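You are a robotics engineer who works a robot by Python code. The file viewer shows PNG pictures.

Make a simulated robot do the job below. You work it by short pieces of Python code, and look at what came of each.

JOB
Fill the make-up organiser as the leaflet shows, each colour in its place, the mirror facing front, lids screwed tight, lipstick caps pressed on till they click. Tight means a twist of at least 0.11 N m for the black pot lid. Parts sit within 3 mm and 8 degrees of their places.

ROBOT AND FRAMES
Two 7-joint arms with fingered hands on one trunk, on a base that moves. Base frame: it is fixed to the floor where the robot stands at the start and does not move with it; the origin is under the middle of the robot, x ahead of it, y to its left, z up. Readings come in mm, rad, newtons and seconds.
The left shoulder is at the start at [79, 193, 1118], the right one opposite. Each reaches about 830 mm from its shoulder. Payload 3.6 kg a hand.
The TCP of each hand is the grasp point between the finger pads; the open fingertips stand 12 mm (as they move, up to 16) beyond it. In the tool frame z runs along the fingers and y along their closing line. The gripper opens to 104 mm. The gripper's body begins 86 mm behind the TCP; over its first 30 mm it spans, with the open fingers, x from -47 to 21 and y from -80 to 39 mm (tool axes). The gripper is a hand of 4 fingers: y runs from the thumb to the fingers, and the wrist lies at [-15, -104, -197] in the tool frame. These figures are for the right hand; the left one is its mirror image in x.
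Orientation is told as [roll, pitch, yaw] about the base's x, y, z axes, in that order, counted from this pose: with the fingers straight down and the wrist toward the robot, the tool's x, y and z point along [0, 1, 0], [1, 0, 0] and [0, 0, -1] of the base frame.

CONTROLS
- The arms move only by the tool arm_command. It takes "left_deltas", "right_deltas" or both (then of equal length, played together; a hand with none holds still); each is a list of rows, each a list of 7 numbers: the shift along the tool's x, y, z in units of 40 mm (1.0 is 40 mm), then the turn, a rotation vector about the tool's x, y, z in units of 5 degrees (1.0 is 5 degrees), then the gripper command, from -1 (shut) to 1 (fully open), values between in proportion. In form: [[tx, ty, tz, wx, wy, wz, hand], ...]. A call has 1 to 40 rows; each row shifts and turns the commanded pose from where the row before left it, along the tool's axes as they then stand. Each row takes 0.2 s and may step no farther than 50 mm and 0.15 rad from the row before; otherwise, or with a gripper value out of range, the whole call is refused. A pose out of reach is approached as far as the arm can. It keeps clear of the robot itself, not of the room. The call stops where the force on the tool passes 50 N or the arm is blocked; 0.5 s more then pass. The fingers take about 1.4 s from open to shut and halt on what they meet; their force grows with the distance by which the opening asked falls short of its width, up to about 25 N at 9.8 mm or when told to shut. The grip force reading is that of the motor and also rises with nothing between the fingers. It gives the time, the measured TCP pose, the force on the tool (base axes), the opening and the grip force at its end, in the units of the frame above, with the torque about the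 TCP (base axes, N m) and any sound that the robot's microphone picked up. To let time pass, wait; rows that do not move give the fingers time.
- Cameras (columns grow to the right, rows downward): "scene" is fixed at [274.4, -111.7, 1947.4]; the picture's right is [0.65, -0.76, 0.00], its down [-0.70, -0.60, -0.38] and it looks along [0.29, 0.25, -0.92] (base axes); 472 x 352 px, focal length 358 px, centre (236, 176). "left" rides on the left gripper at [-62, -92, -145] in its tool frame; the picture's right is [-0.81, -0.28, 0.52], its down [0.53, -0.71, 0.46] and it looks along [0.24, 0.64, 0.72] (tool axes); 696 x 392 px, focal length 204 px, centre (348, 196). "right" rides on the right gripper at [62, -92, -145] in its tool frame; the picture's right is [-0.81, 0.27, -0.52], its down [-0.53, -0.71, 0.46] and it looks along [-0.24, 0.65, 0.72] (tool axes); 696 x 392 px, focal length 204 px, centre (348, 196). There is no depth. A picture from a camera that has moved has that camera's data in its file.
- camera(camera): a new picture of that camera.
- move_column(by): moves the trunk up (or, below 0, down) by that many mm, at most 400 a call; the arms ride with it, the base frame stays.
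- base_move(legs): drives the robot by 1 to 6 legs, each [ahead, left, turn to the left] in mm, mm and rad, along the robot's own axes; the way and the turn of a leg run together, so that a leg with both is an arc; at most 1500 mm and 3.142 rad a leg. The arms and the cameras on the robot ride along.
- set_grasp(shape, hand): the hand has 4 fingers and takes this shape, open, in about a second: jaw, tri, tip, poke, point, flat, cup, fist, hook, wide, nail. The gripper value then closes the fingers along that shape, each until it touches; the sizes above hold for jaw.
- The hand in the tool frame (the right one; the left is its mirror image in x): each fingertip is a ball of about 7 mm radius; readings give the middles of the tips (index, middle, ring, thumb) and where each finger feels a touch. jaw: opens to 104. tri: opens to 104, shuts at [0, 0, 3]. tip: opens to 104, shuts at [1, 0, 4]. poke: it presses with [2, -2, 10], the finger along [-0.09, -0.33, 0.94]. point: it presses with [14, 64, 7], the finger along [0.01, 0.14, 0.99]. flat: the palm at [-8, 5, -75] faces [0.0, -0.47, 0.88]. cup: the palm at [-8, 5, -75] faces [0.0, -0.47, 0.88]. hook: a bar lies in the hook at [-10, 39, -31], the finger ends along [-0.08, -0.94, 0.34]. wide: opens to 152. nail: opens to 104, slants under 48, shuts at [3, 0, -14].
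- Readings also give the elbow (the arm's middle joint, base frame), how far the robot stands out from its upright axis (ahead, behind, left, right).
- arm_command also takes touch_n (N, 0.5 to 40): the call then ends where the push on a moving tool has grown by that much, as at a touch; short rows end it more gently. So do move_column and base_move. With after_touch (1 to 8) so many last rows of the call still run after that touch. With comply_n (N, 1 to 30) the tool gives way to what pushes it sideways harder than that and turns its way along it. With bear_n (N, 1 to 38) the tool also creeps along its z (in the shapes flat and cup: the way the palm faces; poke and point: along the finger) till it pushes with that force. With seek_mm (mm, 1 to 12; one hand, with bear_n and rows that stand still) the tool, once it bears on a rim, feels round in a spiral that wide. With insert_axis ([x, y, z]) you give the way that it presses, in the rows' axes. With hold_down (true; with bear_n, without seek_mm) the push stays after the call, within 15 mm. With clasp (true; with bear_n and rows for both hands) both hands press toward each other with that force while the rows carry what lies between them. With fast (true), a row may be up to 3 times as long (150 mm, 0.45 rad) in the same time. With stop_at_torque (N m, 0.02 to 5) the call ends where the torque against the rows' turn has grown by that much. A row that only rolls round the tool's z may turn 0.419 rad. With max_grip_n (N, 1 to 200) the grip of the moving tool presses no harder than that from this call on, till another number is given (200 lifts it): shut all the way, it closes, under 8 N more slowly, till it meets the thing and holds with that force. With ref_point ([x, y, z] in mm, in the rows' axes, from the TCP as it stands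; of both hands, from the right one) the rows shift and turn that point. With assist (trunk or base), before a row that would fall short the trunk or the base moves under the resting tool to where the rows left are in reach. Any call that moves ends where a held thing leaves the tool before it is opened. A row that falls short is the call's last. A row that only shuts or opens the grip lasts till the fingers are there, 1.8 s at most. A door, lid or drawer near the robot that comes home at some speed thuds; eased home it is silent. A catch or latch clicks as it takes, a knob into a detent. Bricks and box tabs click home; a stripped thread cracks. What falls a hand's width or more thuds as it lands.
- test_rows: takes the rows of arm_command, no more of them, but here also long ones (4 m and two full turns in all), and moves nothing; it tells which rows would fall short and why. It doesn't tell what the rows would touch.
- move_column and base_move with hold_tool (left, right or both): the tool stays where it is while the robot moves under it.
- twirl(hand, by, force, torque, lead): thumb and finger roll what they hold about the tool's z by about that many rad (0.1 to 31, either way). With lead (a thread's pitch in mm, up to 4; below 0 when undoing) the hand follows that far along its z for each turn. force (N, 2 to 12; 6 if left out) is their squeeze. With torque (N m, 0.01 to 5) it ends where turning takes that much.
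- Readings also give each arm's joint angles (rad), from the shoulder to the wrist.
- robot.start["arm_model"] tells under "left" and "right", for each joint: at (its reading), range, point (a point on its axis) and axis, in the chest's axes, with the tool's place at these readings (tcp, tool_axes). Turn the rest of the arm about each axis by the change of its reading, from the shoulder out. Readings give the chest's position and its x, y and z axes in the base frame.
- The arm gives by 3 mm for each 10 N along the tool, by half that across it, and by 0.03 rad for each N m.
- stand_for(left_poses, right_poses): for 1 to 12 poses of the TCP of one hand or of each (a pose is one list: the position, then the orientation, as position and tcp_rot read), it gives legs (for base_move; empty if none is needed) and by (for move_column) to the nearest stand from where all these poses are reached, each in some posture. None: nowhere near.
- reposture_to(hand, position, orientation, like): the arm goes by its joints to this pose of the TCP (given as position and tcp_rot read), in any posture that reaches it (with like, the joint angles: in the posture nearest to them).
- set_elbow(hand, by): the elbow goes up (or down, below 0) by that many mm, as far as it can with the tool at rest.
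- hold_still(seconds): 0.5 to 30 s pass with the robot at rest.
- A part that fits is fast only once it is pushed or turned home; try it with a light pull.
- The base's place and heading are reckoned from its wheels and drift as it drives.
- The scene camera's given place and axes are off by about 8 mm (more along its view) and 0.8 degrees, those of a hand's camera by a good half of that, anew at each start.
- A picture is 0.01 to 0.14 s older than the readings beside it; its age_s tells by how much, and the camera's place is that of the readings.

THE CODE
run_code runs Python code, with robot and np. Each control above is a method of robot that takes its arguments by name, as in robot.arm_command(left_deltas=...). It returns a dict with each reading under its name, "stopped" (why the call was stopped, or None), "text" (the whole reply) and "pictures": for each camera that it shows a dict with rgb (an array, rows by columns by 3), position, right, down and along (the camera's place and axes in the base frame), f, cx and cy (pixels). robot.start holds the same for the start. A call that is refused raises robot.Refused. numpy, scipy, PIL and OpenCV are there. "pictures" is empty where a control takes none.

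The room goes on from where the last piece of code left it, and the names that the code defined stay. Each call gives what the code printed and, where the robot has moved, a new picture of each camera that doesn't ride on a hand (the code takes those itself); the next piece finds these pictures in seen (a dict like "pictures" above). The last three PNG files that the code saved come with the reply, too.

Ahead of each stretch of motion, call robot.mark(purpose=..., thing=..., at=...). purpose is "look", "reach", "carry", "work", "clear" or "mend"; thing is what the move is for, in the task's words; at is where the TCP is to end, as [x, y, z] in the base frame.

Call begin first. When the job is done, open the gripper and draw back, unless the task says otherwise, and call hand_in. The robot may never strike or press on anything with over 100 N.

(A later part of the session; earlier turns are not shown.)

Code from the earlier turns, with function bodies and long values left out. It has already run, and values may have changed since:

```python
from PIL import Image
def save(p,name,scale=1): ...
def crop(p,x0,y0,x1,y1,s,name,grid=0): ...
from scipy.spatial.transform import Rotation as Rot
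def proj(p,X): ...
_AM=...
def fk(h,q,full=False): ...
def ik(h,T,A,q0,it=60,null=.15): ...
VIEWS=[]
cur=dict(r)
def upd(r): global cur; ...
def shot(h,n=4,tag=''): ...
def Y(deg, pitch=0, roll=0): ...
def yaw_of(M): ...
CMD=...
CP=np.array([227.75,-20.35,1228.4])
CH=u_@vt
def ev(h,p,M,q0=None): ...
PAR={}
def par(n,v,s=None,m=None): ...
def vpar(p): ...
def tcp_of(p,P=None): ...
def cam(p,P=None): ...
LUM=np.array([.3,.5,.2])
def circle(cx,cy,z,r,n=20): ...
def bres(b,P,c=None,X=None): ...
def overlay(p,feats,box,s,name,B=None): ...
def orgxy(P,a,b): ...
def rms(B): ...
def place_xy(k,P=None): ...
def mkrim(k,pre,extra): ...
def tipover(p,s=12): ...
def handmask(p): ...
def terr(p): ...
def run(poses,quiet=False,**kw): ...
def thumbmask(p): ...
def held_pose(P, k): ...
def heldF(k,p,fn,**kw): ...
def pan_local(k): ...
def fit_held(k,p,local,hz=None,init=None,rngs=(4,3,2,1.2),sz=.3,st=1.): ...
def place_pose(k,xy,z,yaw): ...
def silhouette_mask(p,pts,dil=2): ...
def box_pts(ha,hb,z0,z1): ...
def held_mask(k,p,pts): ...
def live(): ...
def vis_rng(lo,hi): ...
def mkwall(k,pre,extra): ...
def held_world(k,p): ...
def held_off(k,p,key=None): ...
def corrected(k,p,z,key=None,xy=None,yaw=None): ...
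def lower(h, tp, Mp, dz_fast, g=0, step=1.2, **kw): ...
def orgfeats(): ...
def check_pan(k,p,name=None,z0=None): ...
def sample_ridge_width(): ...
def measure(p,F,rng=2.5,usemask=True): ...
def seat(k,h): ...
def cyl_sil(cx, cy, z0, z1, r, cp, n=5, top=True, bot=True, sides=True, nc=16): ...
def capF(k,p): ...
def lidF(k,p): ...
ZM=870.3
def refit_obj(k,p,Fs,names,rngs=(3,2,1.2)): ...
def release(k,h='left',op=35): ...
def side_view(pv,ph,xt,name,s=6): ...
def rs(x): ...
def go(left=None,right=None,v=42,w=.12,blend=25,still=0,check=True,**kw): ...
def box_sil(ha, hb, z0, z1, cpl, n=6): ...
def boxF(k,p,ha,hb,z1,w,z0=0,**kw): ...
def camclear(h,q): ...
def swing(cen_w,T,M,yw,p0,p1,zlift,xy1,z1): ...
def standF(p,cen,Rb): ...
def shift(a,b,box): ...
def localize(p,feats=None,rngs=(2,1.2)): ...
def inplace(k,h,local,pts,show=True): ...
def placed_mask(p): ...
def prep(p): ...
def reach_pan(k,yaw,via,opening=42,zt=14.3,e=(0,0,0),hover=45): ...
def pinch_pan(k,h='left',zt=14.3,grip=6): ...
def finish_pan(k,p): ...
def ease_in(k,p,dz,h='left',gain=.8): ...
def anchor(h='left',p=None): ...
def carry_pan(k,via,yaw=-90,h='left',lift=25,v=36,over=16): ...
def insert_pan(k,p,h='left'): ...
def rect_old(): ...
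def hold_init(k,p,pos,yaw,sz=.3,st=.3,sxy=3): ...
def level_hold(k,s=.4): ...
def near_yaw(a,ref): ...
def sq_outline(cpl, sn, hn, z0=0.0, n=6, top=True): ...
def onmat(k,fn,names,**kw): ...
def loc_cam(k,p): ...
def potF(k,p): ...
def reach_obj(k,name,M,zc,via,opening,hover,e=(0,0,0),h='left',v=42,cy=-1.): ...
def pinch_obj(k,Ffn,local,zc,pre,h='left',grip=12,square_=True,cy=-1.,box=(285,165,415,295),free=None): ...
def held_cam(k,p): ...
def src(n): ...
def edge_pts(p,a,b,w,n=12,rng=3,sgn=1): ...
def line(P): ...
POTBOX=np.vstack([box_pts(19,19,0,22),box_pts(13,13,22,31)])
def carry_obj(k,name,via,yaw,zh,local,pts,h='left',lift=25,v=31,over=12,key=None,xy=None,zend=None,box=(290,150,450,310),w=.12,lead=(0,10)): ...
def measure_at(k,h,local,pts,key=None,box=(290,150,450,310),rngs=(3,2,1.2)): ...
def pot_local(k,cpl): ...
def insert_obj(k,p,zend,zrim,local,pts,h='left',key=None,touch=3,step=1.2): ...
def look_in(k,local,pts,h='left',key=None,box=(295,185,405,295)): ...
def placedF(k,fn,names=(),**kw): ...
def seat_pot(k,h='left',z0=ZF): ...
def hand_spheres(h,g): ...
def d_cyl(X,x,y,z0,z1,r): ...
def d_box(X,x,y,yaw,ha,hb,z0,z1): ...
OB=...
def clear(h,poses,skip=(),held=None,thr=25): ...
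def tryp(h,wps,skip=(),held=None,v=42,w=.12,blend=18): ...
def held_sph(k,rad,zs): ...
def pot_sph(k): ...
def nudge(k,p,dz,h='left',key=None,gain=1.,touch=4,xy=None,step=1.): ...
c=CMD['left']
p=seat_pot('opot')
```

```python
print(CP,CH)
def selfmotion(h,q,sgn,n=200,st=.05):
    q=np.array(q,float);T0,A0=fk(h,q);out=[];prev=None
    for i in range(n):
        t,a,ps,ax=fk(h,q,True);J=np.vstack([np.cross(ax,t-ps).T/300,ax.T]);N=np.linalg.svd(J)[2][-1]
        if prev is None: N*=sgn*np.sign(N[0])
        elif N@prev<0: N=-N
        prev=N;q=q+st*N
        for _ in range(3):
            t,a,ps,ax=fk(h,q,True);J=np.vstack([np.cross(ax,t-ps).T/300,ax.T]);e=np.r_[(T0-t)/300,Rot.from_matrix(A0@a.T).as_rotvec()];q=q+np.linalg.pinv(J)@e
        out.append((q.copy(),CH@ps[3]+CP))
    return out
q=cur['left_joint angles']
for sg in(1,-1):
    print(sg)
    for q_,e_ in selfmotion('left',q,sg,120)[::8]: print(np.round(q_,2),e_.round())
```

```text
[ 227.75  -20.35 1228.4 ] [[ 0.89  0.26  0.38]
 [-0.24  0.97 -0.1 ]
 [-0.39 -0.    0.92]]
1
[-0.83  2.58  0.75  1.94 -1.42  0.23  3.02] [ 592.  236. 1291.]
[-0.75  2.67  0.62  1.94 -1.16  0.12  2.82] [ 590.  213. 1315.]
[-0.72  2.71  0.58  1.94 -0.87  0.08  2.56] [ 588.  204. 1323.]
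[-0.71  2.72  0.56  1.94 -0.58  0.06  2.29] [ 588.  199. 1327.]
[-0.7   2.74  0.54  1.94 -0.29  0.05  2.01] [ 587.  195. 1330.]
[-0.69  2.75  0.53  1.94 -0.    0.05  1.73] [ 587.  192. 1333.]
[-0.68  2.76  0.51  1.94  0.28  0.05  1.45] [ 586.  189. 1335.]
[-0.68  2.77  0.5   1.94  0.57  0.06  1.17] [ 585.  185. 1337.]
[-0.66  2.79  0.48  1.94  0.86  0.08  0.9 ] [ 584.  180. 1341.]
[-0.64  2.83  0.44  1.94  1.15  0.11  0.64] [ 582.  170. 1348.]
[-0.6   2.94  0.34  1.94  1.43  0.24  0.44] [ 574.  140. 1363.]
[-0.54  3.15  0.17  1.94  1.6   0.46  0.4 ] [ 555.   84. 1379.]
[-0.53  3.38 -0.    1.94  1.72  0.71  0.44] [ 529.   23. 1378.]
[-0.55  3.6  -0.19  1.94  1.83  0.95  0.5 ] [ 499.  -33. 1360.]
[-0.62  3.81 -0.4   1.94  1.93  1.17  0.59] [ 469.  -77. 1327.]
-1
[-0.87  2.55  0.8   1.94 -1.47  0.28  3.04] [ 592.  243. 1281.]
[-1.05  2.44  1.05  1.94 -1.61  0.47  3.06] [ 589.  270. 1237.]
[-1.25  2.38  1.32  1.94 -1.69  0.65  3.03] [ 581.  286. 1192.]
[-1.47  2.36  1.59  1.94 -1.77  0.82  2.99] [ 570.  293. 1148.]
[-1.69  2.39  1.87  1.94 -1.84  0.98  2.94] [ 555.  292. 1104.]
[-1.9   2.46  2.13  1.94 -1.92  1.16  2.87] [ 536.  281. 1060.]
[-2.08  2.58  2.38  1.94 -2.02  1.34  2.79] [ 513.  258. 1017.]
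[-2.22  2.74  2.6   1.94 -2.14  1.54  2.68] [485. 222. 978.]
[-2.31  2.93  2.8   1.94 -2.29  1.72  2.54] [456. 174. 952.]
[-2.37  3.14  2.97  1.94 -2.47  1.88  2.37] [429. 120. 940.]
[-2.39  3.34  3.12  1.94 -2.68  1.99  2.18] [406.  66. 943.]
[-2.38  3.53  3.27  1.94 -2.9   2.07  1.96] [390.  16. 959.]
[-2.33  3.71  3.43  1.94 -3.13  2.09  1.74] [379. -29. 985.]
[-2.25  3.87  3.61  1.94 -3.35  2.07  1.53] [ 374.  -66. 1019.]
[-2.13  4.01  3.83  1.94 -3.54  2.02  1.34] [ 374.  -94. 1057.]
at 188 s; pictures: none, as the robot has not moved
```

```python
CP=np.array(cur['chest position']);CH=np.array(cur['chest axes']).T
print(_AM['right'][5].T)
def track(h,poses,q=None,null=.1):
    q=np.array(cur[h+'_joint angles'] if q is None else q,float);out=[]
    for P1 in poses:
        q,e,ps=ik(h,CH.T@(np.array(P1[0],float)-CP),CH.T@P1[1],q,it=20,null=null);out.append((q.copy(),e,CH@ps[3]+CP))
    return out
ql=np.array(cur['left_joint angles']);qr=np.array(cur['right_joint angles'])
for nm,pos in(('lid1',(697,174,882)),('ppot',(625,-26,920)),('lid2',(756,-83,882)),('opot',(627,-91,920))):
    for yw in(-70,-90,-110,-130):
        q_,e,m,j,el=ev('left',pos,Y(yw),ql);print('L',nm,yw,np.round(q_,2),'e %.0f m %.2f j%d'%(e,m,j),el.round())
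for nm,pos in(('lid2',(756,-83,882)),('opot',(627,-91,920)),('lbrown',(615,-364,895)),('sock',(518,-27,915))):
    for yw in(90,60,30,0,-30,-60):
        q_,e,m,j,el=ev('right',pos,Y(yw),qr);print('R',nm,yw,np.round(q_,2),'e %.0f m %.2f j%d'%(e,m,j),el.round())
```

```text
[[-1.15 -0.4  -2.57  0.03 -2.86 -2.01 -3.  ]
 [ 2.97  2.57  2.57  2.51  2.86  2.01  3.  ]]
L lid1 -70 [-0.56  2.01  0.29  1.79 -0.52  0.37  1.84] e 0 m 0.55 j2 [ 496.  395. 1274.]
L lid1 -90 [-0.68  2.08  0.4   1.63 -0.38  0.66  1.45] e 0 m 0.47 j1 [ 516.  377. 1268.]
L lid1 -110 [-0.77  2.19  0.46  1.48 -0.33  0.92  1.17] e 0 m 0.38 j2 [ 541.  350. 1265.]
L lid1 -130 [-0.85  2.29  0.51  1.34 -0.38  1.14  0.94] e 0 m 0.27 j2 [ 562.  322. 1258.]
L ppot -70 [-1.15  2.15  1.45  2.19 -2.03  0.84  3.  ] e 282 m 0.00 j1 [ 548.  347. 1216.]
L ppot -90 [-0.64  2.5   0.5   2.03 -0.63  0.17  2.17] e 0 m 0.07 j2 [ 570.  268. 1324.]
L ppot -110 [-0.79  2.43  0.73  1.88 -0.66  0.54  1.87] e 0 m 0.14 j2 [ 577.  281. 1286.]
L ppot -130 [-0.88  2.48  0.84  1.72 -0.61  0.83  1.56] e 0 m 0.08 j2 [ 588.  261. 1271.]
L lid2 -70 [-0.89  2.57  0.64  1.51 -0.63  0.19  2.48] e 103 m 0.00 j2 [ 595.  241. 1266.]
L lid2 -90 [-1.09  2.57  0.96  1.3  -0.67  0.58  2.06] e 52 m 0.00 j2 [ 601.  233. 1220.]
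L lid2 -110 [-1.15  2.57  1.09  1.08 -0.62  0.92  1.68] e 111 m 0.00 j1 [ 601.  232. 1206.]
L lid2 -130 [-1.15  2.57  1.12  0.89 -0.6   1.21  1.37] e 201 m 0.00 j1 [ 601.  231. 1207.]
L opot -70 [-1.15  2.39  1.63  2.13 -2.11  1.06  3.  ] e 399 m 0.00 j1 [ 585.  282. 1221.]
L opot -90 [-0.7   2.57  0.6   1.94 -0.73  0.13  2.41] e 66 m 0.00 j2 [ 581.  245. 1316.]
L opot -110 [-0.9   2.57  0.88  1.78 -0.75  0.53  2.06] e 5 m 0.00 j2 [ 596.  236. 1271.]
L opot -130 [-1.02  2.57  1.04  1.61 -0.73  0.86  1.74] e 27 m 0.00 j2 [ 600.  232. 1241.]
R lid2 90 [ 1.63 -0.08 -1.12  0.5  -1.51  1.32 -3.  ] e 520 m 0.00 j7 [ 494. -239. 1123.]
R lid2 60 [ 1.64  0.19 -1.42  1.06 -1.57  0.91 -3.  ] e 242 m 0.00 j7 [ 473. -319. 1118.]
R lid2 30 [ 1.9   0.24 -1.9   1.38 -1.96  0.63 -2.54] e 0 m 0.46 j7 [ 481. -339. 1181.]
R lid2 0 [ 1.86  0.18 -1.85  1.44 -2.32  1.   -1.81] e 0 m 0.54 j5 [ 487. -318. 1170.]
R lid2 -30 [ 1.9  -0.   -1.92  1.32 -2.24  1.3  -1.33] e 0 m 0.40 j2 [ 503. -266. 1181.]
R lid2 -60 [ 1.87 -0.2  -1.92  0.99 -2.07  1.53 -1.04] e 0 m 0.20 j2 [ 506. -203. 1172.]
R opot 90 [ 1.5   0.38 -1.18  1.54 -1.56  1.28 -3.  ] e 327 m 0.00 j7 [ 434. -370. 1088.]
R opot 60 [ 2.05  0.51 -1.98  1.86 -1.67  0.55 -3.  ] e 24 m 0.00 j7 [ 438. -412. 1225.]
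R opot 30 [ 1.84  0.54 -1.76  2.03 -2.31  0.95 -2.2 ] e 0 m 0.48 j4 [ 430. -416. 1173.]
R opot 0 [ 1.91  0.39 -1.85  2.07 -2.44  1.31 -1.53] e 0 m 0.42 j5 [ 460. -379. 1189.]
R opot -30 [ 2.08  0.15 -2.    1.96 -2.2   1.51 -0.94] e 0 m 0.50 j6 [ 492. -313. 1235.]
R opot -60 [ 2.13 -0.03 -2.03  1.75 -1.87  1.63 -0.55] e 0 m 0.38 j2 [ 504. -259. 1249.]
R lbrown 90 [ 1.46  0.56 -0.83  0.91 -1.54  1.66 -3.  ] e 595 m 0.00 j7 [ 398. -418. 1096.]
R lbrown 60 [ 1.21  0.84 -0.74  1.44 -1.55  1.32 -3.  ] e 381 m 0.00 j7 [ 309. -468. 1077.]
R lbrown 30 [ 1.79  1.14 -1.73  1.8  -1.62  0.63 -3.  ] e 105 m 0.00 j7 [ 272. -514. 1184.]
R lbrown 0 [ 1.65  1.15 -1.58  1.98 -2.31  0.84 -2.31] e 0 m 0.53 j4 [ 265. -513. 1166.]
R lbrown -30 [ 1.67  1.04 -1.62  2.05 -2.52  1.25 -1.66] e 0 m 0.34 j5 [ 299. -502. 1160.]
R lbrown -60 [ 1.88  0.84 -1.87  1.97 -2.37  1.54 -1.08] e 0 m 0.47 j6 [ 359. -478. 1187.]
R sock 90 [ 1.9   0.45 -1.83  2.04 -1.58  0.71 -3.  ] e 155 m 0.00 j7 [ 448. -395. 1186.]
R sock 60 [ 1.9   0.48 -1.88  2.24 -2.26  0.8  -2.45] e 0 m 0.27 j4 [ 442. -403. 1184.]
R sock 30 [ 1.76  0.4  -1.81  2.35 -2.56  1.28 -1.82] e 0 m 0.17 j4 [ 451. -379. 1146.]
R sock 0 [ 2.04  0.09 -2.03  2.31 -2.42  1.52 -1.02] e 0 m 0.20 j4 [ 498. -296. 1223.]
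R sock -30 [ 2.16 -0.14 -2.05  2.16 -2.05  1.62 -0.5 ] e 0 m 0.26 j2 [ 507. -223. 1257.]
R sock -60 [ 2.16 -0.25 -2.02  1.95 -1.71  1.69 -0.17] e 0 m 0.15 j2 [ 506. -189. 1256.]
at 188 s; pictures: none, as the robot has not moved
```

```python
k='lid1';PAR['lid1_a']=0.;PAR['lid2_a']=0.
Ml=Y(-102);c=CMD['left']
tg=np.array([PAR['lid1_x'],PAR['lid1_y'],ZM+10])-Ml@np.array([0,-1,3.4])
via=[(c[0]+[0,0,38],Y(-90),47),((650,-20,948),Y(-100),52)]
P_=tryp('left',via+[(tg+[0,0,28],Ml,52),(tg,Ml,52)])
for q_,e,el in track('left',P_,null=0)[::2]: print(q_.round(2),round(e,1))
```

```text
clearance {'org': (16.3, 'index', 0), 'ppot': (5.4, 'thumb', 0), 'opot': (1.5, 'index', 0), 'lid1': (5.9, 'thumb', 9), 'mat': (1.4, 'index', 9)}
10 every row is in reach
left fingertips at the last pose, as now bent (base frame): [[692.0, 142.0, 878.0], [707.0, 174.0, 929.0], [724.0, 173.0, 938.0], [705.0, 202.0, 880.0]]
[-0.82  2.54  0.8   1.96 -1.41  0.29  3.  ] 0.0
[-0.9   2.32  1.    1.91 -1.1   0.59  2.45] 0.0
[-0.97  2.12  1.06  1.84 -0.98  0.77  2.11] 0.0
[-1.02  1.98  1.08  1.72 -0.9   0.91  1.84] 0.0
[-1.1   1.94  1.09  1.56 -0.82  1.    1.61] 0.0
at 188 s; pictures: scene
```

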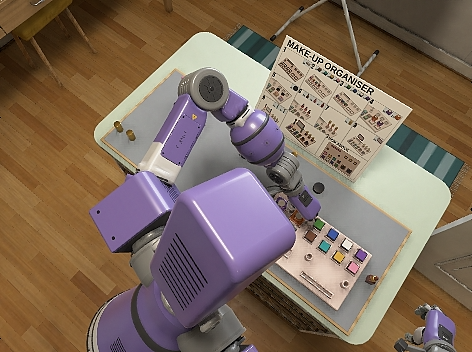

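```python
r=reach_obj('lid1','black pot lid',Ml,11.5,via,52,28)
p=shot('left',6);vpar(p);Fs=[lidF(k,p)];B,sd=refit_obj(k,p,Fs,[k+'_x',k+'_y'],rngs=(4,3,2,1.2));T,M=tcp_of(p)
print([round(PAR[k+'_'+n],2) for n in'xy'],T,yaw_of(M),[len(b['idx']) for b in B])
overlay(p,Fs,(305,185,405,285),10,'a.png',B);save(p,'b.png',2)
```

```text
t 190.3 stopped None
 left pos [697.8 171.3 885.4] err [ 0.55 -1.48 -0.3 ] rot_err [-0.08  0.19 -0.16] yaw -102.2 F [0.0, 0.1, -0.8] Tq [0.03, 0.01, 0.02] w 50.8 gf 0.0 q [-0.9   2.02  0.75  1.55 -0.62  0.9   1.47] elbow [ 518.  389. 1236.]
  | left joints allow a turn about the tool's z of: [6.283, -3.665]
[np.float64(697.14), np.float64(173.64)] [697.63 171.38 885.84] -102.09666615137952 [14]
at 190 s; pictures: scene, a.png, b.png
```

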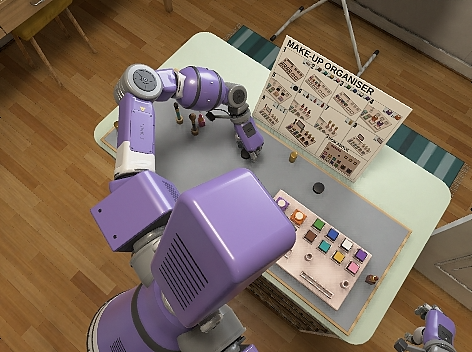

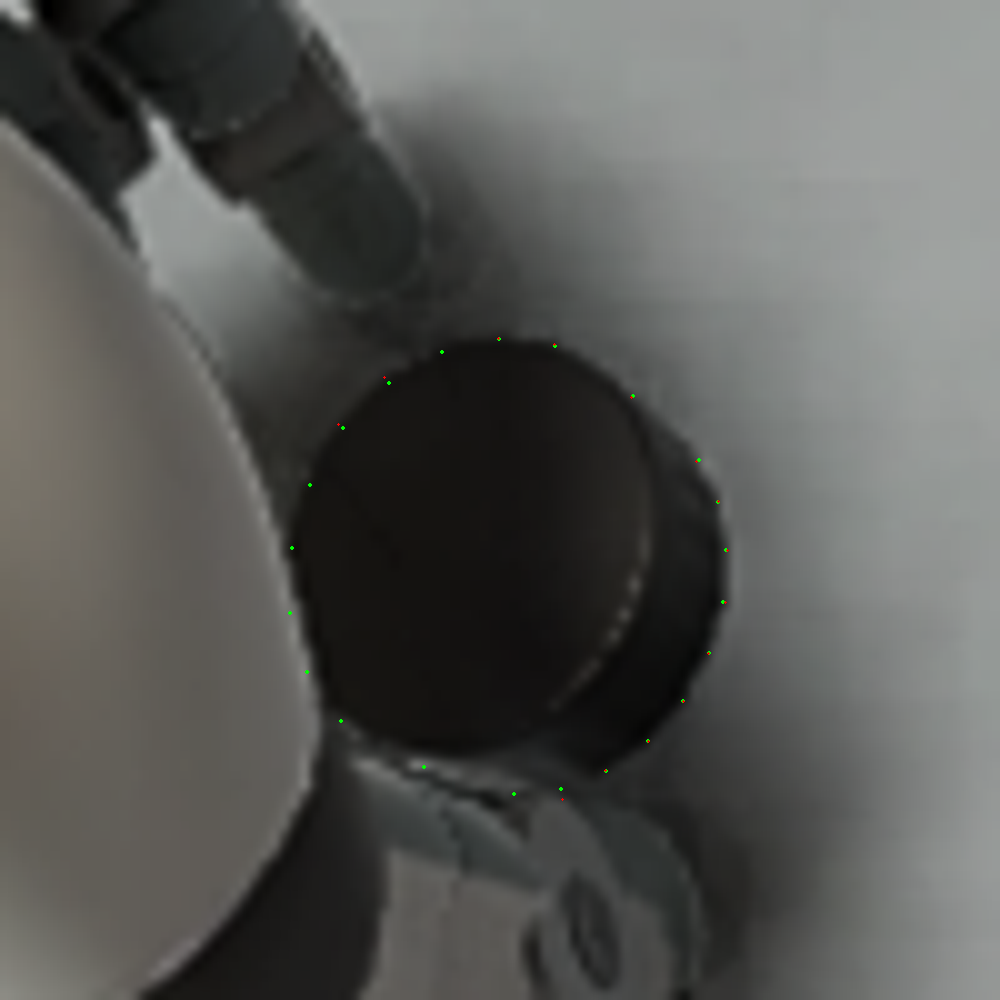

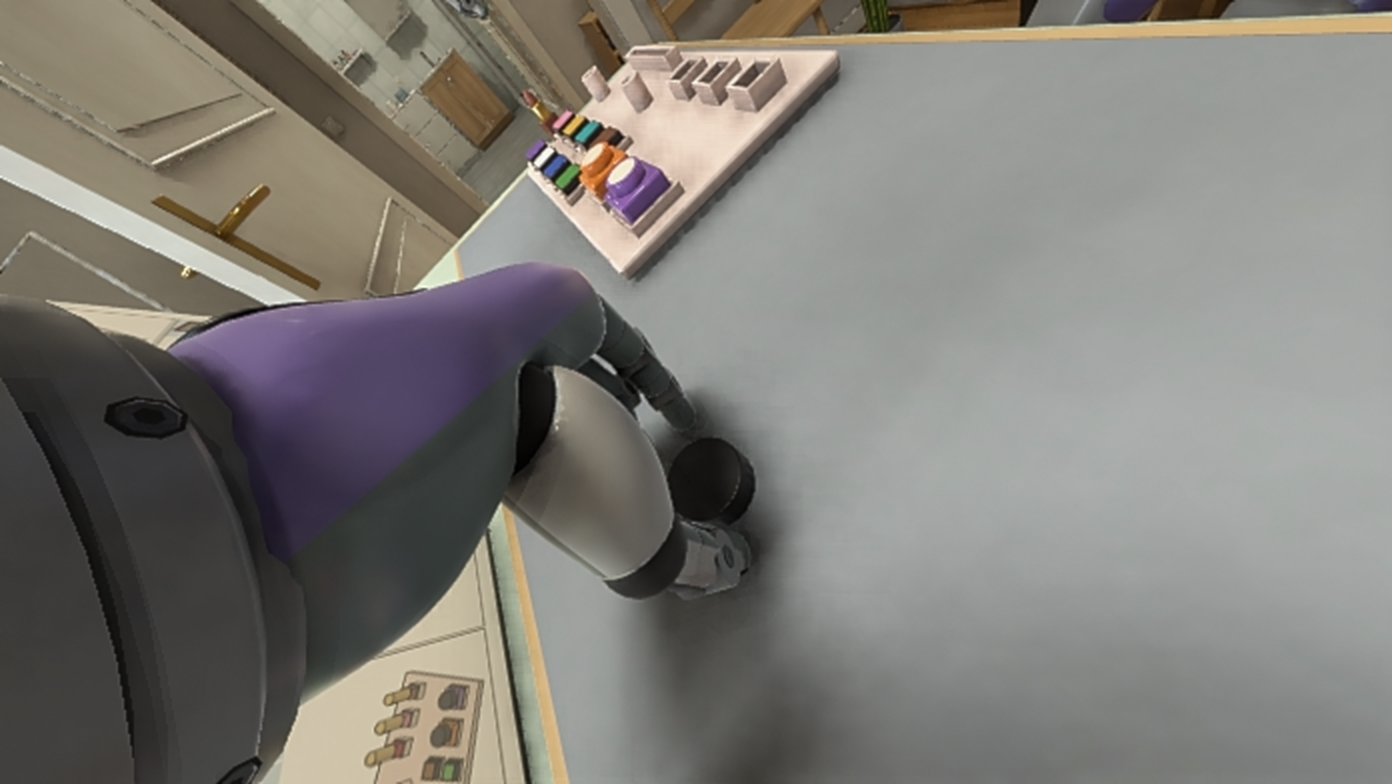

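```python
def lid_local(k,cpl): return [(lambda P:cyl_sil(0,0,0,P['lid_h'],P['lid_r'],cpl,n=1,nc=28),dict(w=-LUM,minc=8))]
LIDPTS=np.vstack([circle(0,0,z,18.5,12)[0] for z in(0,12.5)])
p=pinch_obj('lid1',lambda k,p:[lidF(k,p)],lid_local,8.7,44,grip=14,square_=False)
```

```text
correction [-0.67  1.26 -3.44] 0.0 15 res 0.14
t 192.0 stopped None
 left pos [697.3 172.6 882.2] err [ 0.71 -1.44 -0.06] rot_err [ 0.04  0.17 -0.16] yaw -102.2 F [-0.2, -0.1, 1.0] Tq [0.03, -0.02, 0.01] w 31.1 gf 14.2 q [-0.9   2.02  0.75  1.54 -0.62  0.89  1.46] elbow [ 519.  383. 1235.]
  | left_touch: [[-0.1, 16.8, 2.5], -, -, [-0.4, -18.9, 3.0]]
  | left joints allow a turn about the tool's z of: [6.283, -3.665]
[[-0.7, 21.1, 3.7], [9.1, -3.4, -51.6], [25.2, -6.6, -60.9], [-0.3, -24.5, 2.8]]
lid1 in hand: x 0.19(0.29) y -0.47(0.26) z 12.62(0.30) a 4.84(5.41) rx 0.07(0.30) ry 0.11(0.30) n 16 res 0.95
at 192 s; pictures: scene, a.png
```

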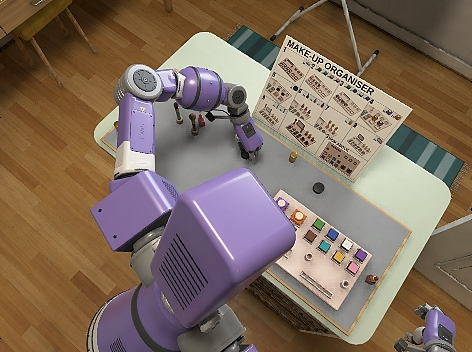

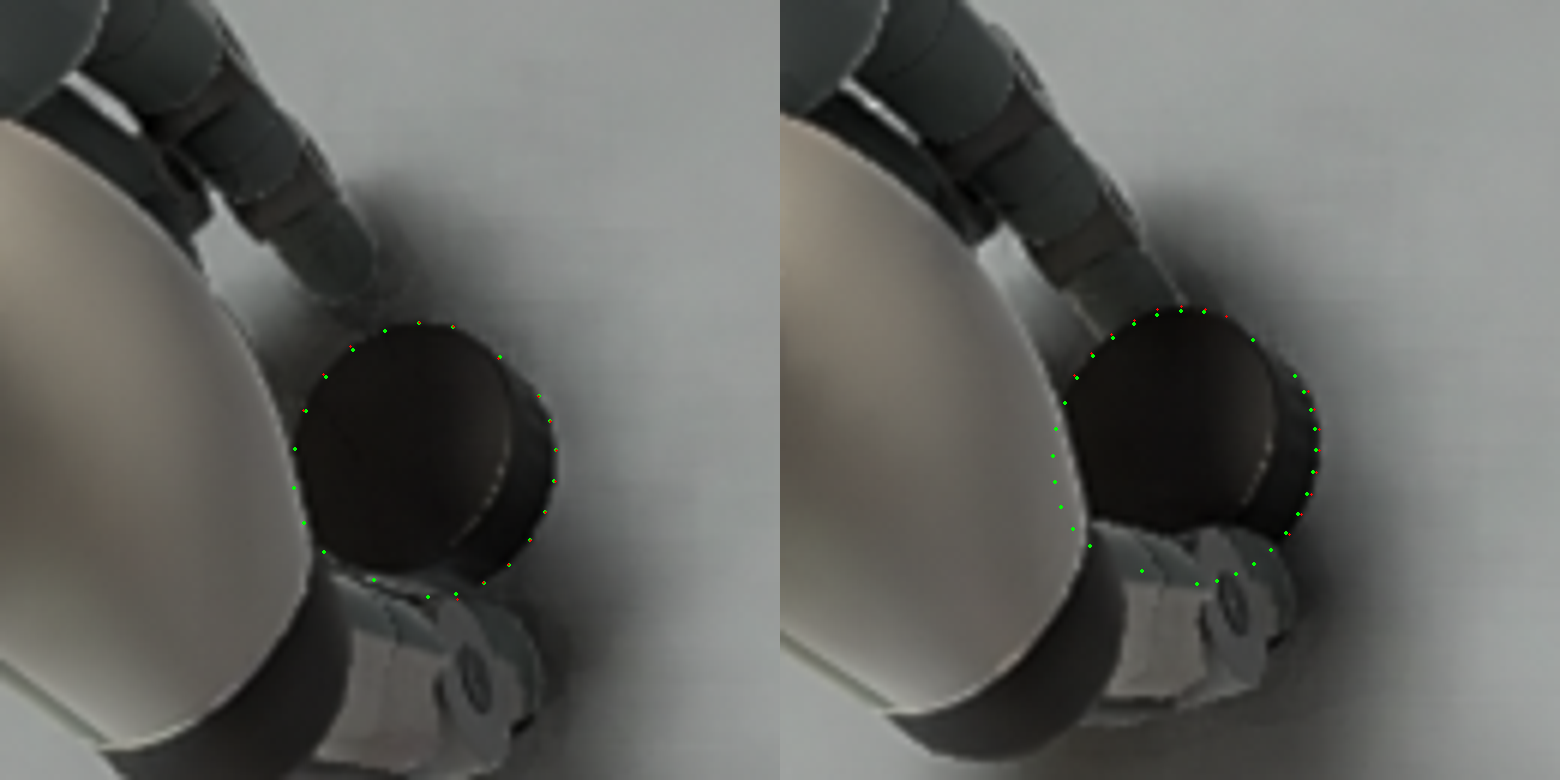

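```python
def round_hold(k): par(k+'_ha',0,.01)
round_hold(k);par(k+'_hz',12.1,.4)
Fs,B=fit_held(k,p,lid_local(k,held_cam(k,p)),rngs=(3,3,2,1.2));overlay(p,Fs,(305,185,405,285),10,'a.png',B)
print([np.round(bres(b,PAR),1) for b in B]);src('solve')
```

```text
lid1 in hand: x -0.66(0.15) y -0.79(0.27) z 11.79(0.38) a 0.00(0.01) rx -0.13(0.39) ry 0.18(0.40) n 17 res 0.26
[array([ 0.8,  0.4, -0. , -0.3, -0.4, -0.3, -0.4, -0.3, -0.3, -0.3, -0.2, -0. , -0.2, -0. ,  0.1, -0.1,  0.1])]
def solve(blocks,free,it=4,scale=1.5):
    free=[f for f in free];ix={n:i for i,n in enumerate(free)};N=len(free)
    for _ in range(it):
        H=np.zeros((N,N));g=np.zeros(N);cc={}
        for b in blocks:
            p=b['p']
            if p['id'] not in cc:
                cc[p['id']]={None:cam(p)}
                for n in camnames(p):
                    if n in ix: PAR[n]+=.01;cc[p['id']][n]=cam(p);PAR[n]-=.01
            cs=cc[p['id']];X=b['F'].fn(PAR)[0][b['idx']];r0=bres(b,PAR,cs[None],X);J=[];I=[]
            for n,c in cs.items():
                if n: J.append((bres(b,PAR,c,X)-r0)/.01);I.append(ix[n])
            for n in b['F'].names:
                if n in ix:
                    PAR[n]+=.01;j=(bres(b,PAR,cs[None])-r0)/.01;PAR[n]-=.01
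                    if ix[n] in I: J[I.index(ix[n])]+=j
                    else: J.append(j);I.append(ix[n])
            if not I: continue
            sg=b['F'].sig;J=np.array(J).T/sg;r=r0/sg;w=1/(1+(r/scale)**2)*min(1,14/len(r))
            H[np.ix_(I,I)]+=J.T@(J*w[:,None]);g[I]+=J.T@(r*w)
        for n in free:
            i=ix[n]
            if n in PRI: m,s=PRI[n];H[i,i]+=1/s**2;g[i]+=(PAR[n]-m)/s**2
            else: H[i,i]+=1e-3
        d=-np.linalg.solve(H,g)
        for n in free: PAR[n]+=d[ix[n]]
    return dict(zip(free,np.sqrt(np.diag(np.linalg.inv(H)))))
at 192 s; pictures: a.png
```

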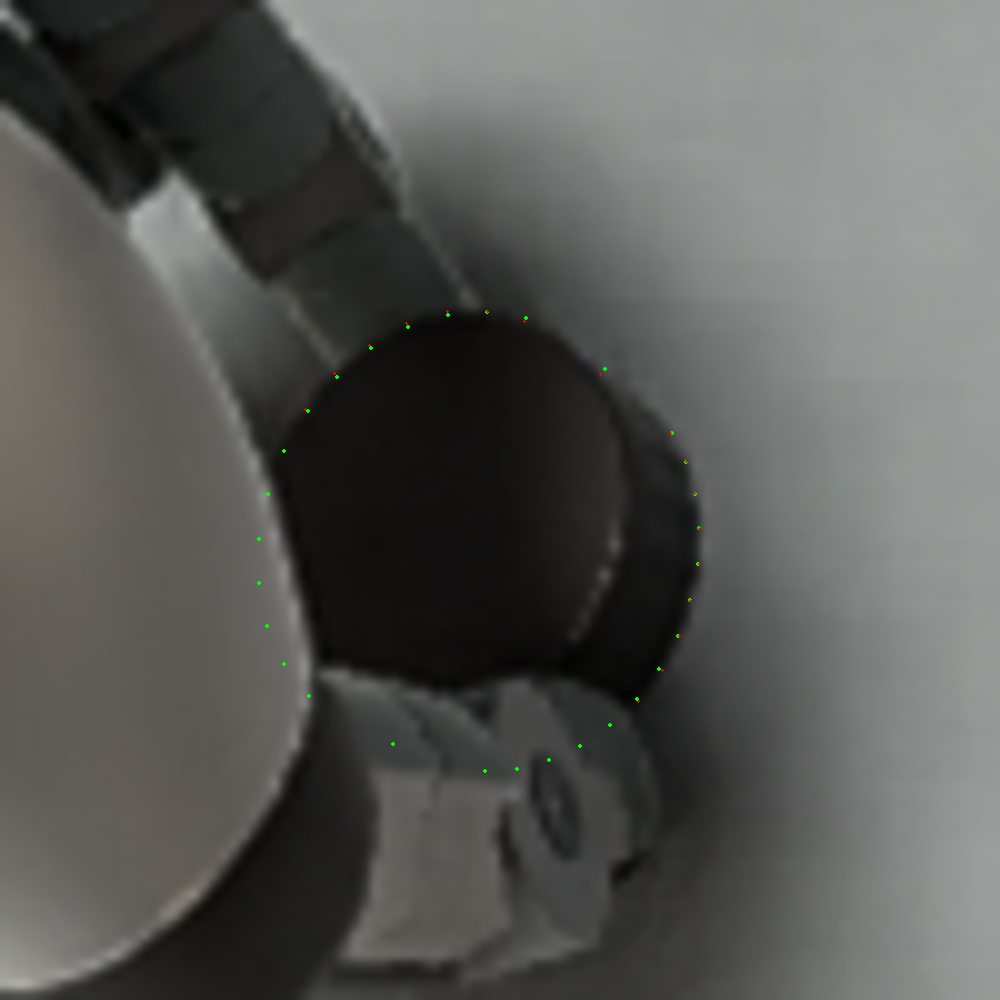

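```python
OB.pop('lid1',None);par('lid1_hx',-.5,1.);par('lid1_hy',-.9,.6);par('lid1_hz',11.8,.3);par('lid1_hrx',0,.3);par('lid1_hry',0,.4)
tp,Mp=place_pose(k,place_xy('ppot'),922,-110);c=CMD['left'];print(tp,yaw_of(Mp))
wp=[(c[0]+[0,0,30],None,0),((660,70,945),Y(-108),0),(tp+[0,10,12],Mp,0),(tp,Mp,0)]
P_=tryp('left',wp,v=31,blend=14,held=(np.array([[0,0,6.]]),np.array([6.]),31))
for q_,e,el in track('left',P_,null=0)[::2]: print(q_.round(2),round(e,1))
p=carry_obj('lid1','black pot lid',[((660,70,945),Y(-108),0)],-110-PAR['org_a'],922,lid_local,LIDPTS,lift=30,key='ppot',zend=908)
```

```text
[625.24 -27.23 933.8 ] -110.00000034864833
clearance {'mat': (3.3, 'index', 0), 'ppot': (6.8, 'held', 9), 'opot': (21.1, 'index', 9)}
10 every row is in reach
left fingertips at the last pose, as now bent (base frame): [[618.0, -48.0, 929.0], [636.0, -28.0, 985.0], [652.0, -31.0, 994.0], [634.0, -6.0, 930.0]]
[-0.87  2.01  0.74  1.55 -0.63  0.91  1.48] 0.0
[-0.78  2.03  0.73  1.67 -0.68  0.9   1.61] 0.0
[-0.74  2.12  0.74  1.78 -0.7   0.82  1.72] 0.0
[-0.74  2.24  0.75  1.87 -0.7   0.71  1.84] 0.0
[-0.76  2.38  0.77  1.9  -0.71  0.6   1.93] 0.0
t 194.4 stopped None
 left pos [624.1 -29.  934.5] err [-1.14 -2.97 -0.8 ] rot_err [ 0.33  0.24 -0.12] yaw -110.1 F [-1.0, 0.7, 0.0] Tq [0.0, -0.02, 0.02] w 30.7 gf 13.8 q [-0.78  2.42  0.76  1.89 -0.69  0.58  1.93] elbow [ 574.  286. 1289.]
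  | left_touch: [[-1.0, 17.1, 2.8], -, -, [-0.9, -18.1, 2.8]]
  | left joints allow a turn about the tool's z of: [0.873, -0.349]
{101: (259, 0.32)}
lid1 in hand: x -0.25(0.18) y -0.37(0.22) z 11.61(0.28) a 0.00(0.01) rx -0.06(0.30) ry 0.03(0.40) n 11 res 0.15
off from place [ 1.11 -0.93]  z 922.7  yaw off -22.55 tilt [ 0.25 -0.31]
[1.91, 0.8, 0.46, 1.39, 0.69, -5.29] [[-0.7, 21.1, 3.7], [8.9, -0.8, -58.9], [24.9, -3.7, -65.7], [-0.4, -22.8, 2.3]]
at 194 s; pictures: scene, a.png
```

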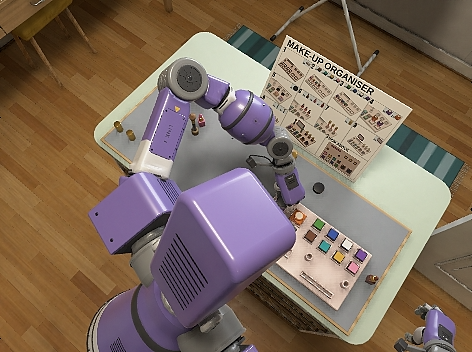

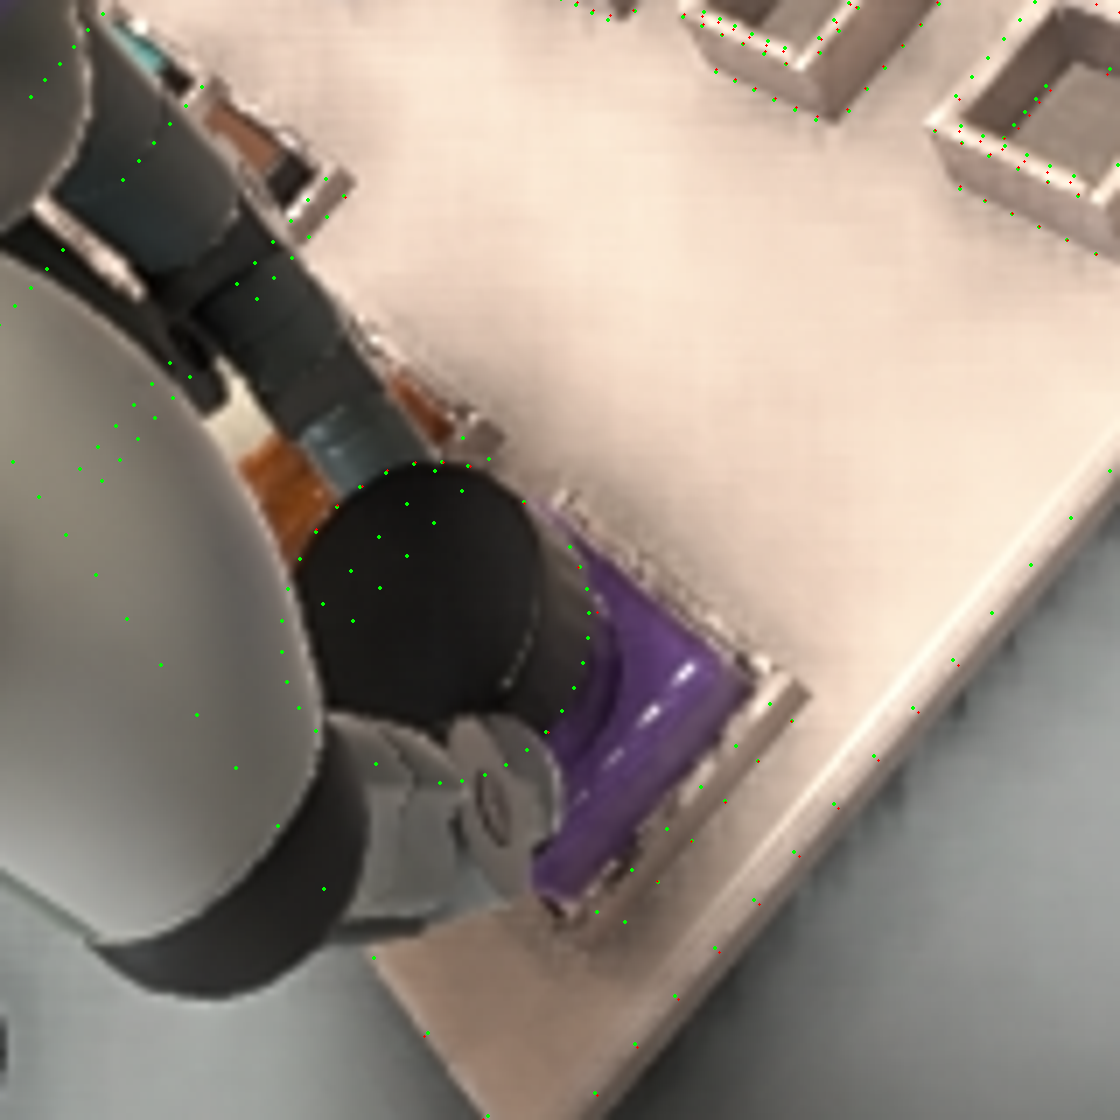

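```python
def held_yaw(k,p):
    X,W=held_world(k,p);return np.degrees(np.arctan2(W[1,0],W[0,0]))
tp,Mp=corrected(k,p,906.5,key='ppot',yaw=held_yaw(k,p))
r=lower('left',tp,Mp,916.5-906.5,g=0,step=1.1,touch_n=3.5)
p=look_in('lid1',lid_local,LIDPTS,key='ppot')
```

```text
t 196.8 stopped stopped in row 10 (left hand): the force on the tool changed by as much as was asked; the commanded pose now lies on the row's line, as far along as the tool got
 left pos [625.6 -26.7 923.3] err [ 1.53 -1.67 -1.02] rot_err [ 0.31  0.07 -0.41] yaw -110.4 F [0.7, 0.3, 1.3] Tq [0.06, 0.0, 0.0] w 30.5 gf 14.4 q [-0.8   2.42  0.76  1.89 -0.69  0.55  1.91] elbow [ 578.  285. 1285.]
  | left_touch: [[-1.6, 17.1, 3.0], -, -, [-0.7, -18.1, 2.3]]
  | left joints allow a turn about the tool's z of: [0.873, -0.349]
  | stopped in row 10 (left hand): the force on the tool changed by as much as was asked; the commanded pose now lies on the row's line, as far along as the tool got
{102: (269, 0.33)}
lid1 in hand: x -0.34(0.17) y -0.16(0.23) z 11.66(0.28) a 0.00(0.01) rx 0.01(0.30) ry 0.02(0.40) n 13 res 0.14
off from place [1.11 0.08]  z 912.9  yaw off -22.58 tilt [-0.16 -0.  ]
at 197 s; pictures: scene, a.png
```

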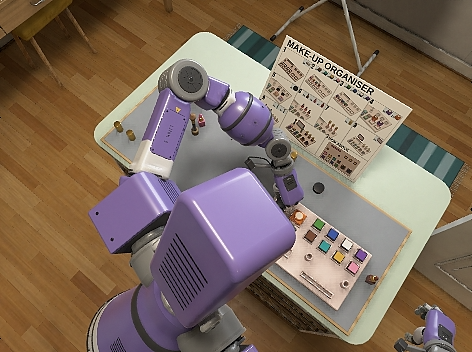

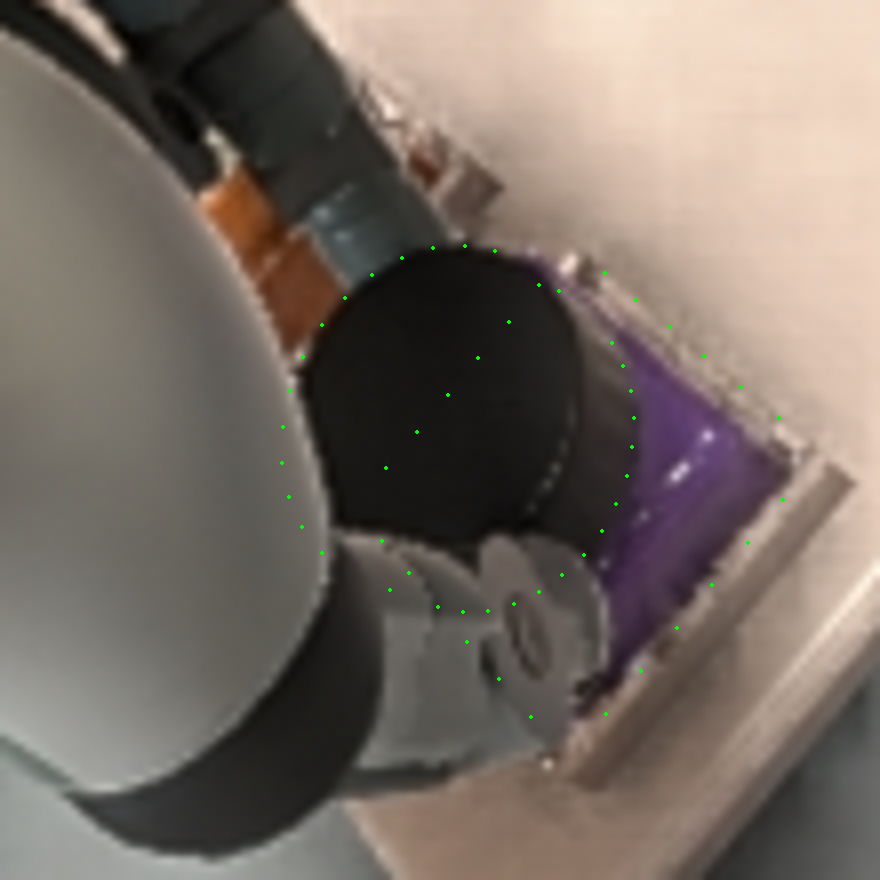

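```python
robot.mark(purpose='work',thing='black pot lid',at=list(CMD['left'][0]-[0,0,5]))
c=CMD['left'];q=c[0]+[-1.0,0,0]
r=run({'left':[(q,c[1],0)]*4},bear_n=4)
print(r['text'][-600:])
p=look_in('lid1',lid_local,LIDPTS,key='ppot')
```

```text
t 197.8 stopped None
 left pos [624.1 -27.1 923.6] err [ 1.03 -2.07 -0.72] rot_err [ 0.31  0.07 -0.29] yaw -110.3 F [2.0, 1.8, 4.4] Tq [0.04, -0.02, -0.02] w 30.4 gf 14.4 q [-0.8   2.42  0.76  1.89 -0.7   0.55  1.91] elbow [ 576.  283. 1285.]
  | left_mean force: [1.26, 0.39, 2.58]
  | left_touch: [[-0.8, 16.6, 2.8], -, -, [-1.5, -18.7, 2.1]]
  | right_mean force: [-0.05, -0.04, -0.54]
  | left joints allow a turn about the tool's z of: [0.873, -0.349]
 0.0]
right_grip_width: 49.3
right_grasp_force: 0.0
right_shape: tri
right_fingertips: [[8.0, 32.8, 3.8], [-7.7, 31.7, 3.7], [-25.4, -6.8, -56.1], [-0.4, -31.7, 2.8]]
right_joint angles: [1.878, 1.501, -1.499, 1.963, -1.738, 0.915, -2.892]
right_elbow: [167.0, -524.0, 1214.0]
left joints allow a turn about the tool's z of: [0.873, -0.349]
trunk travel left (down, up): [-447.0, 89.0]
robot x, y, heading: [190.4, -9.8, -0.261]
stands out: [544.0, 260.0, 463.0, 565.0]
chest position: [229.9, -20.4, 1225.3]
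chest axes: [[0.8851, -0.2379, -0.4], [0.2596, 0.9657, -0.0001], [0.3863, -0.1038, 0.9165]]
{103: (261, 0.37)}
lid1 in hand: x -0.82(0.19) y -0.01(0.23) z 11.53(0.28) a 0.00(0.01) rx -0.10(0.30) ry 0.08(0.40) n 11 res 0.26
off from place [0.04 0.13]  z 912.3  yaw off -22.53 tilt [-0.17  0.14]
at 198 s; pictures: scene, a.png
```

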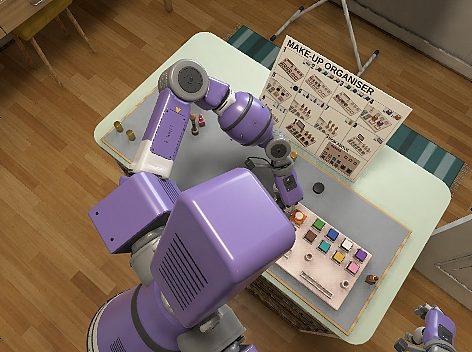

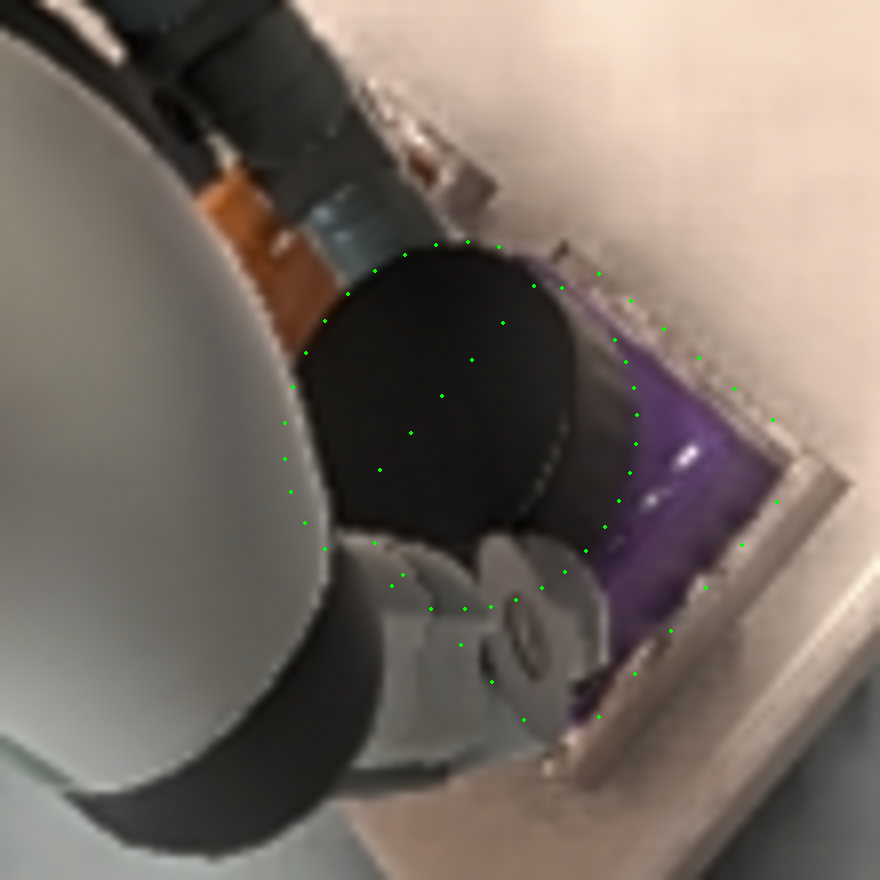

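```python
pa=shot('left',16);vpar(pa)
def enh(p,box,s,gain=3.,gam=.7):
    a=np.clip(p['rgb'][box[1]:box[3],box[0]:box[2]].astype(float)*gain/255,0,1)**gam*255
    return np.array(Image.fromarray(a.astype(np.uint8)).resize(((box[2]-box[0])*s,(box[3]-box[1])*s),Image.BICUBIC))
bx=(325,205,385,265)
Image.fromarray(np.hstack([enh(VIEWS[101],bx,9),enh(VIEWS[102],bx,9),enh(pa,bx,9)])).save('a.png')
pr=shot('right',16);vpar(pr);uv=proj(cam(pr),np.r_[place_xy('ppot'),915]);print(uv)
crop(pr,int(uv[0])-40,int(uv[1])-30,int(uv[0])+40,int(uv[1])+30,12,'b.png')
```

```text
[-95.14 -43.17]
at 198 s; pictures: a.png, b.png
```

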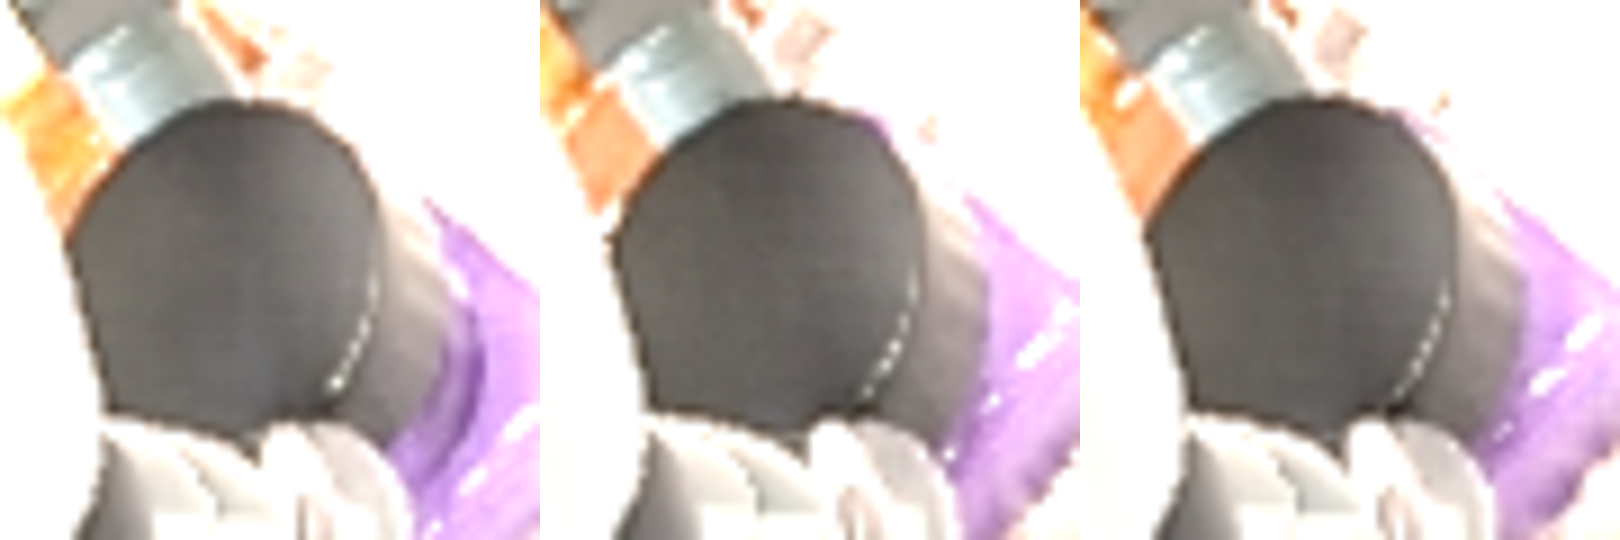

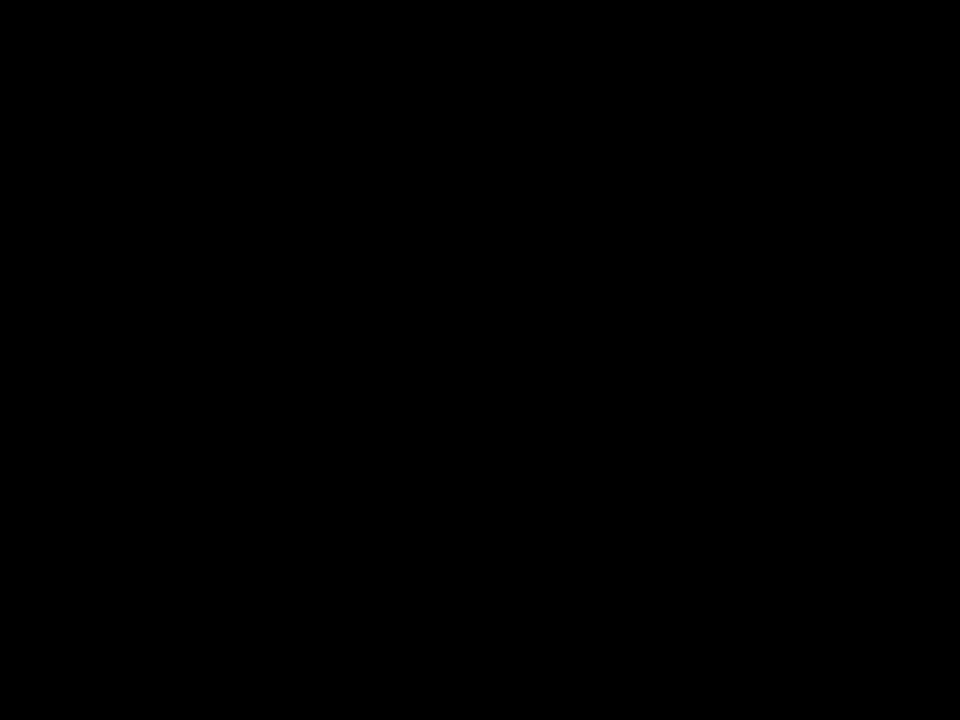

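```python
def show(r,h):
    print('\n'.join(l for l in r['text'].split('\n') if not l.startswith(('right' if h=='left' else 'left','trunk','robot x','stands','chest'))))
r=upd(robot.twirl(hand='left',by=3.14,force=8,torque=0.17,lead=3))
show(r,'left')
pb=shot('left',8);vpar(pb);pb['xmask']=held_mask(k,pb,LIDPTS)|placed_mask(pb);B=localize(pb);rms(B);print([round(float(PAR[f"v{pb['id']}_{a}{k_}"]),2) for a in'tr' for k_ in range(3)])
overlay(pb,orgfeats(),(290,150,450,310),7,'a.png',B)
```

```text
t: 210.5
left_position: [623.9, -26.7, 921.5]
left_tcp_rot: [0.003, 0.0, -1.925]
left_wrist_force: [0.2, -0.1, -0.2]
left_torque: [-0.02, 0.0, 0.02]
left_grip_width: 39.9
left_grasp_force: 0.1
left_shape: tip
left_fingertips: [[-1.1, 26.0, 4.0], [8.1, -2.8, -51.6], [24.4, -5.5, -59.4], [-1.2, -27.9, 3.0]]
left_joint angles: [-0.805, 2.414, 0.756, 1.887, -0.696, 0.545, 1.906]
left_elbow: [579.0, 286.1, 1280.4]
fingers rolled: 3.142
strokes: 6
{106: (259, 0.33)}
[1.73, 0.77, 0.23, 2.17, 1.66, -3.5]
at 210 s; pictures: scene, a.png
```

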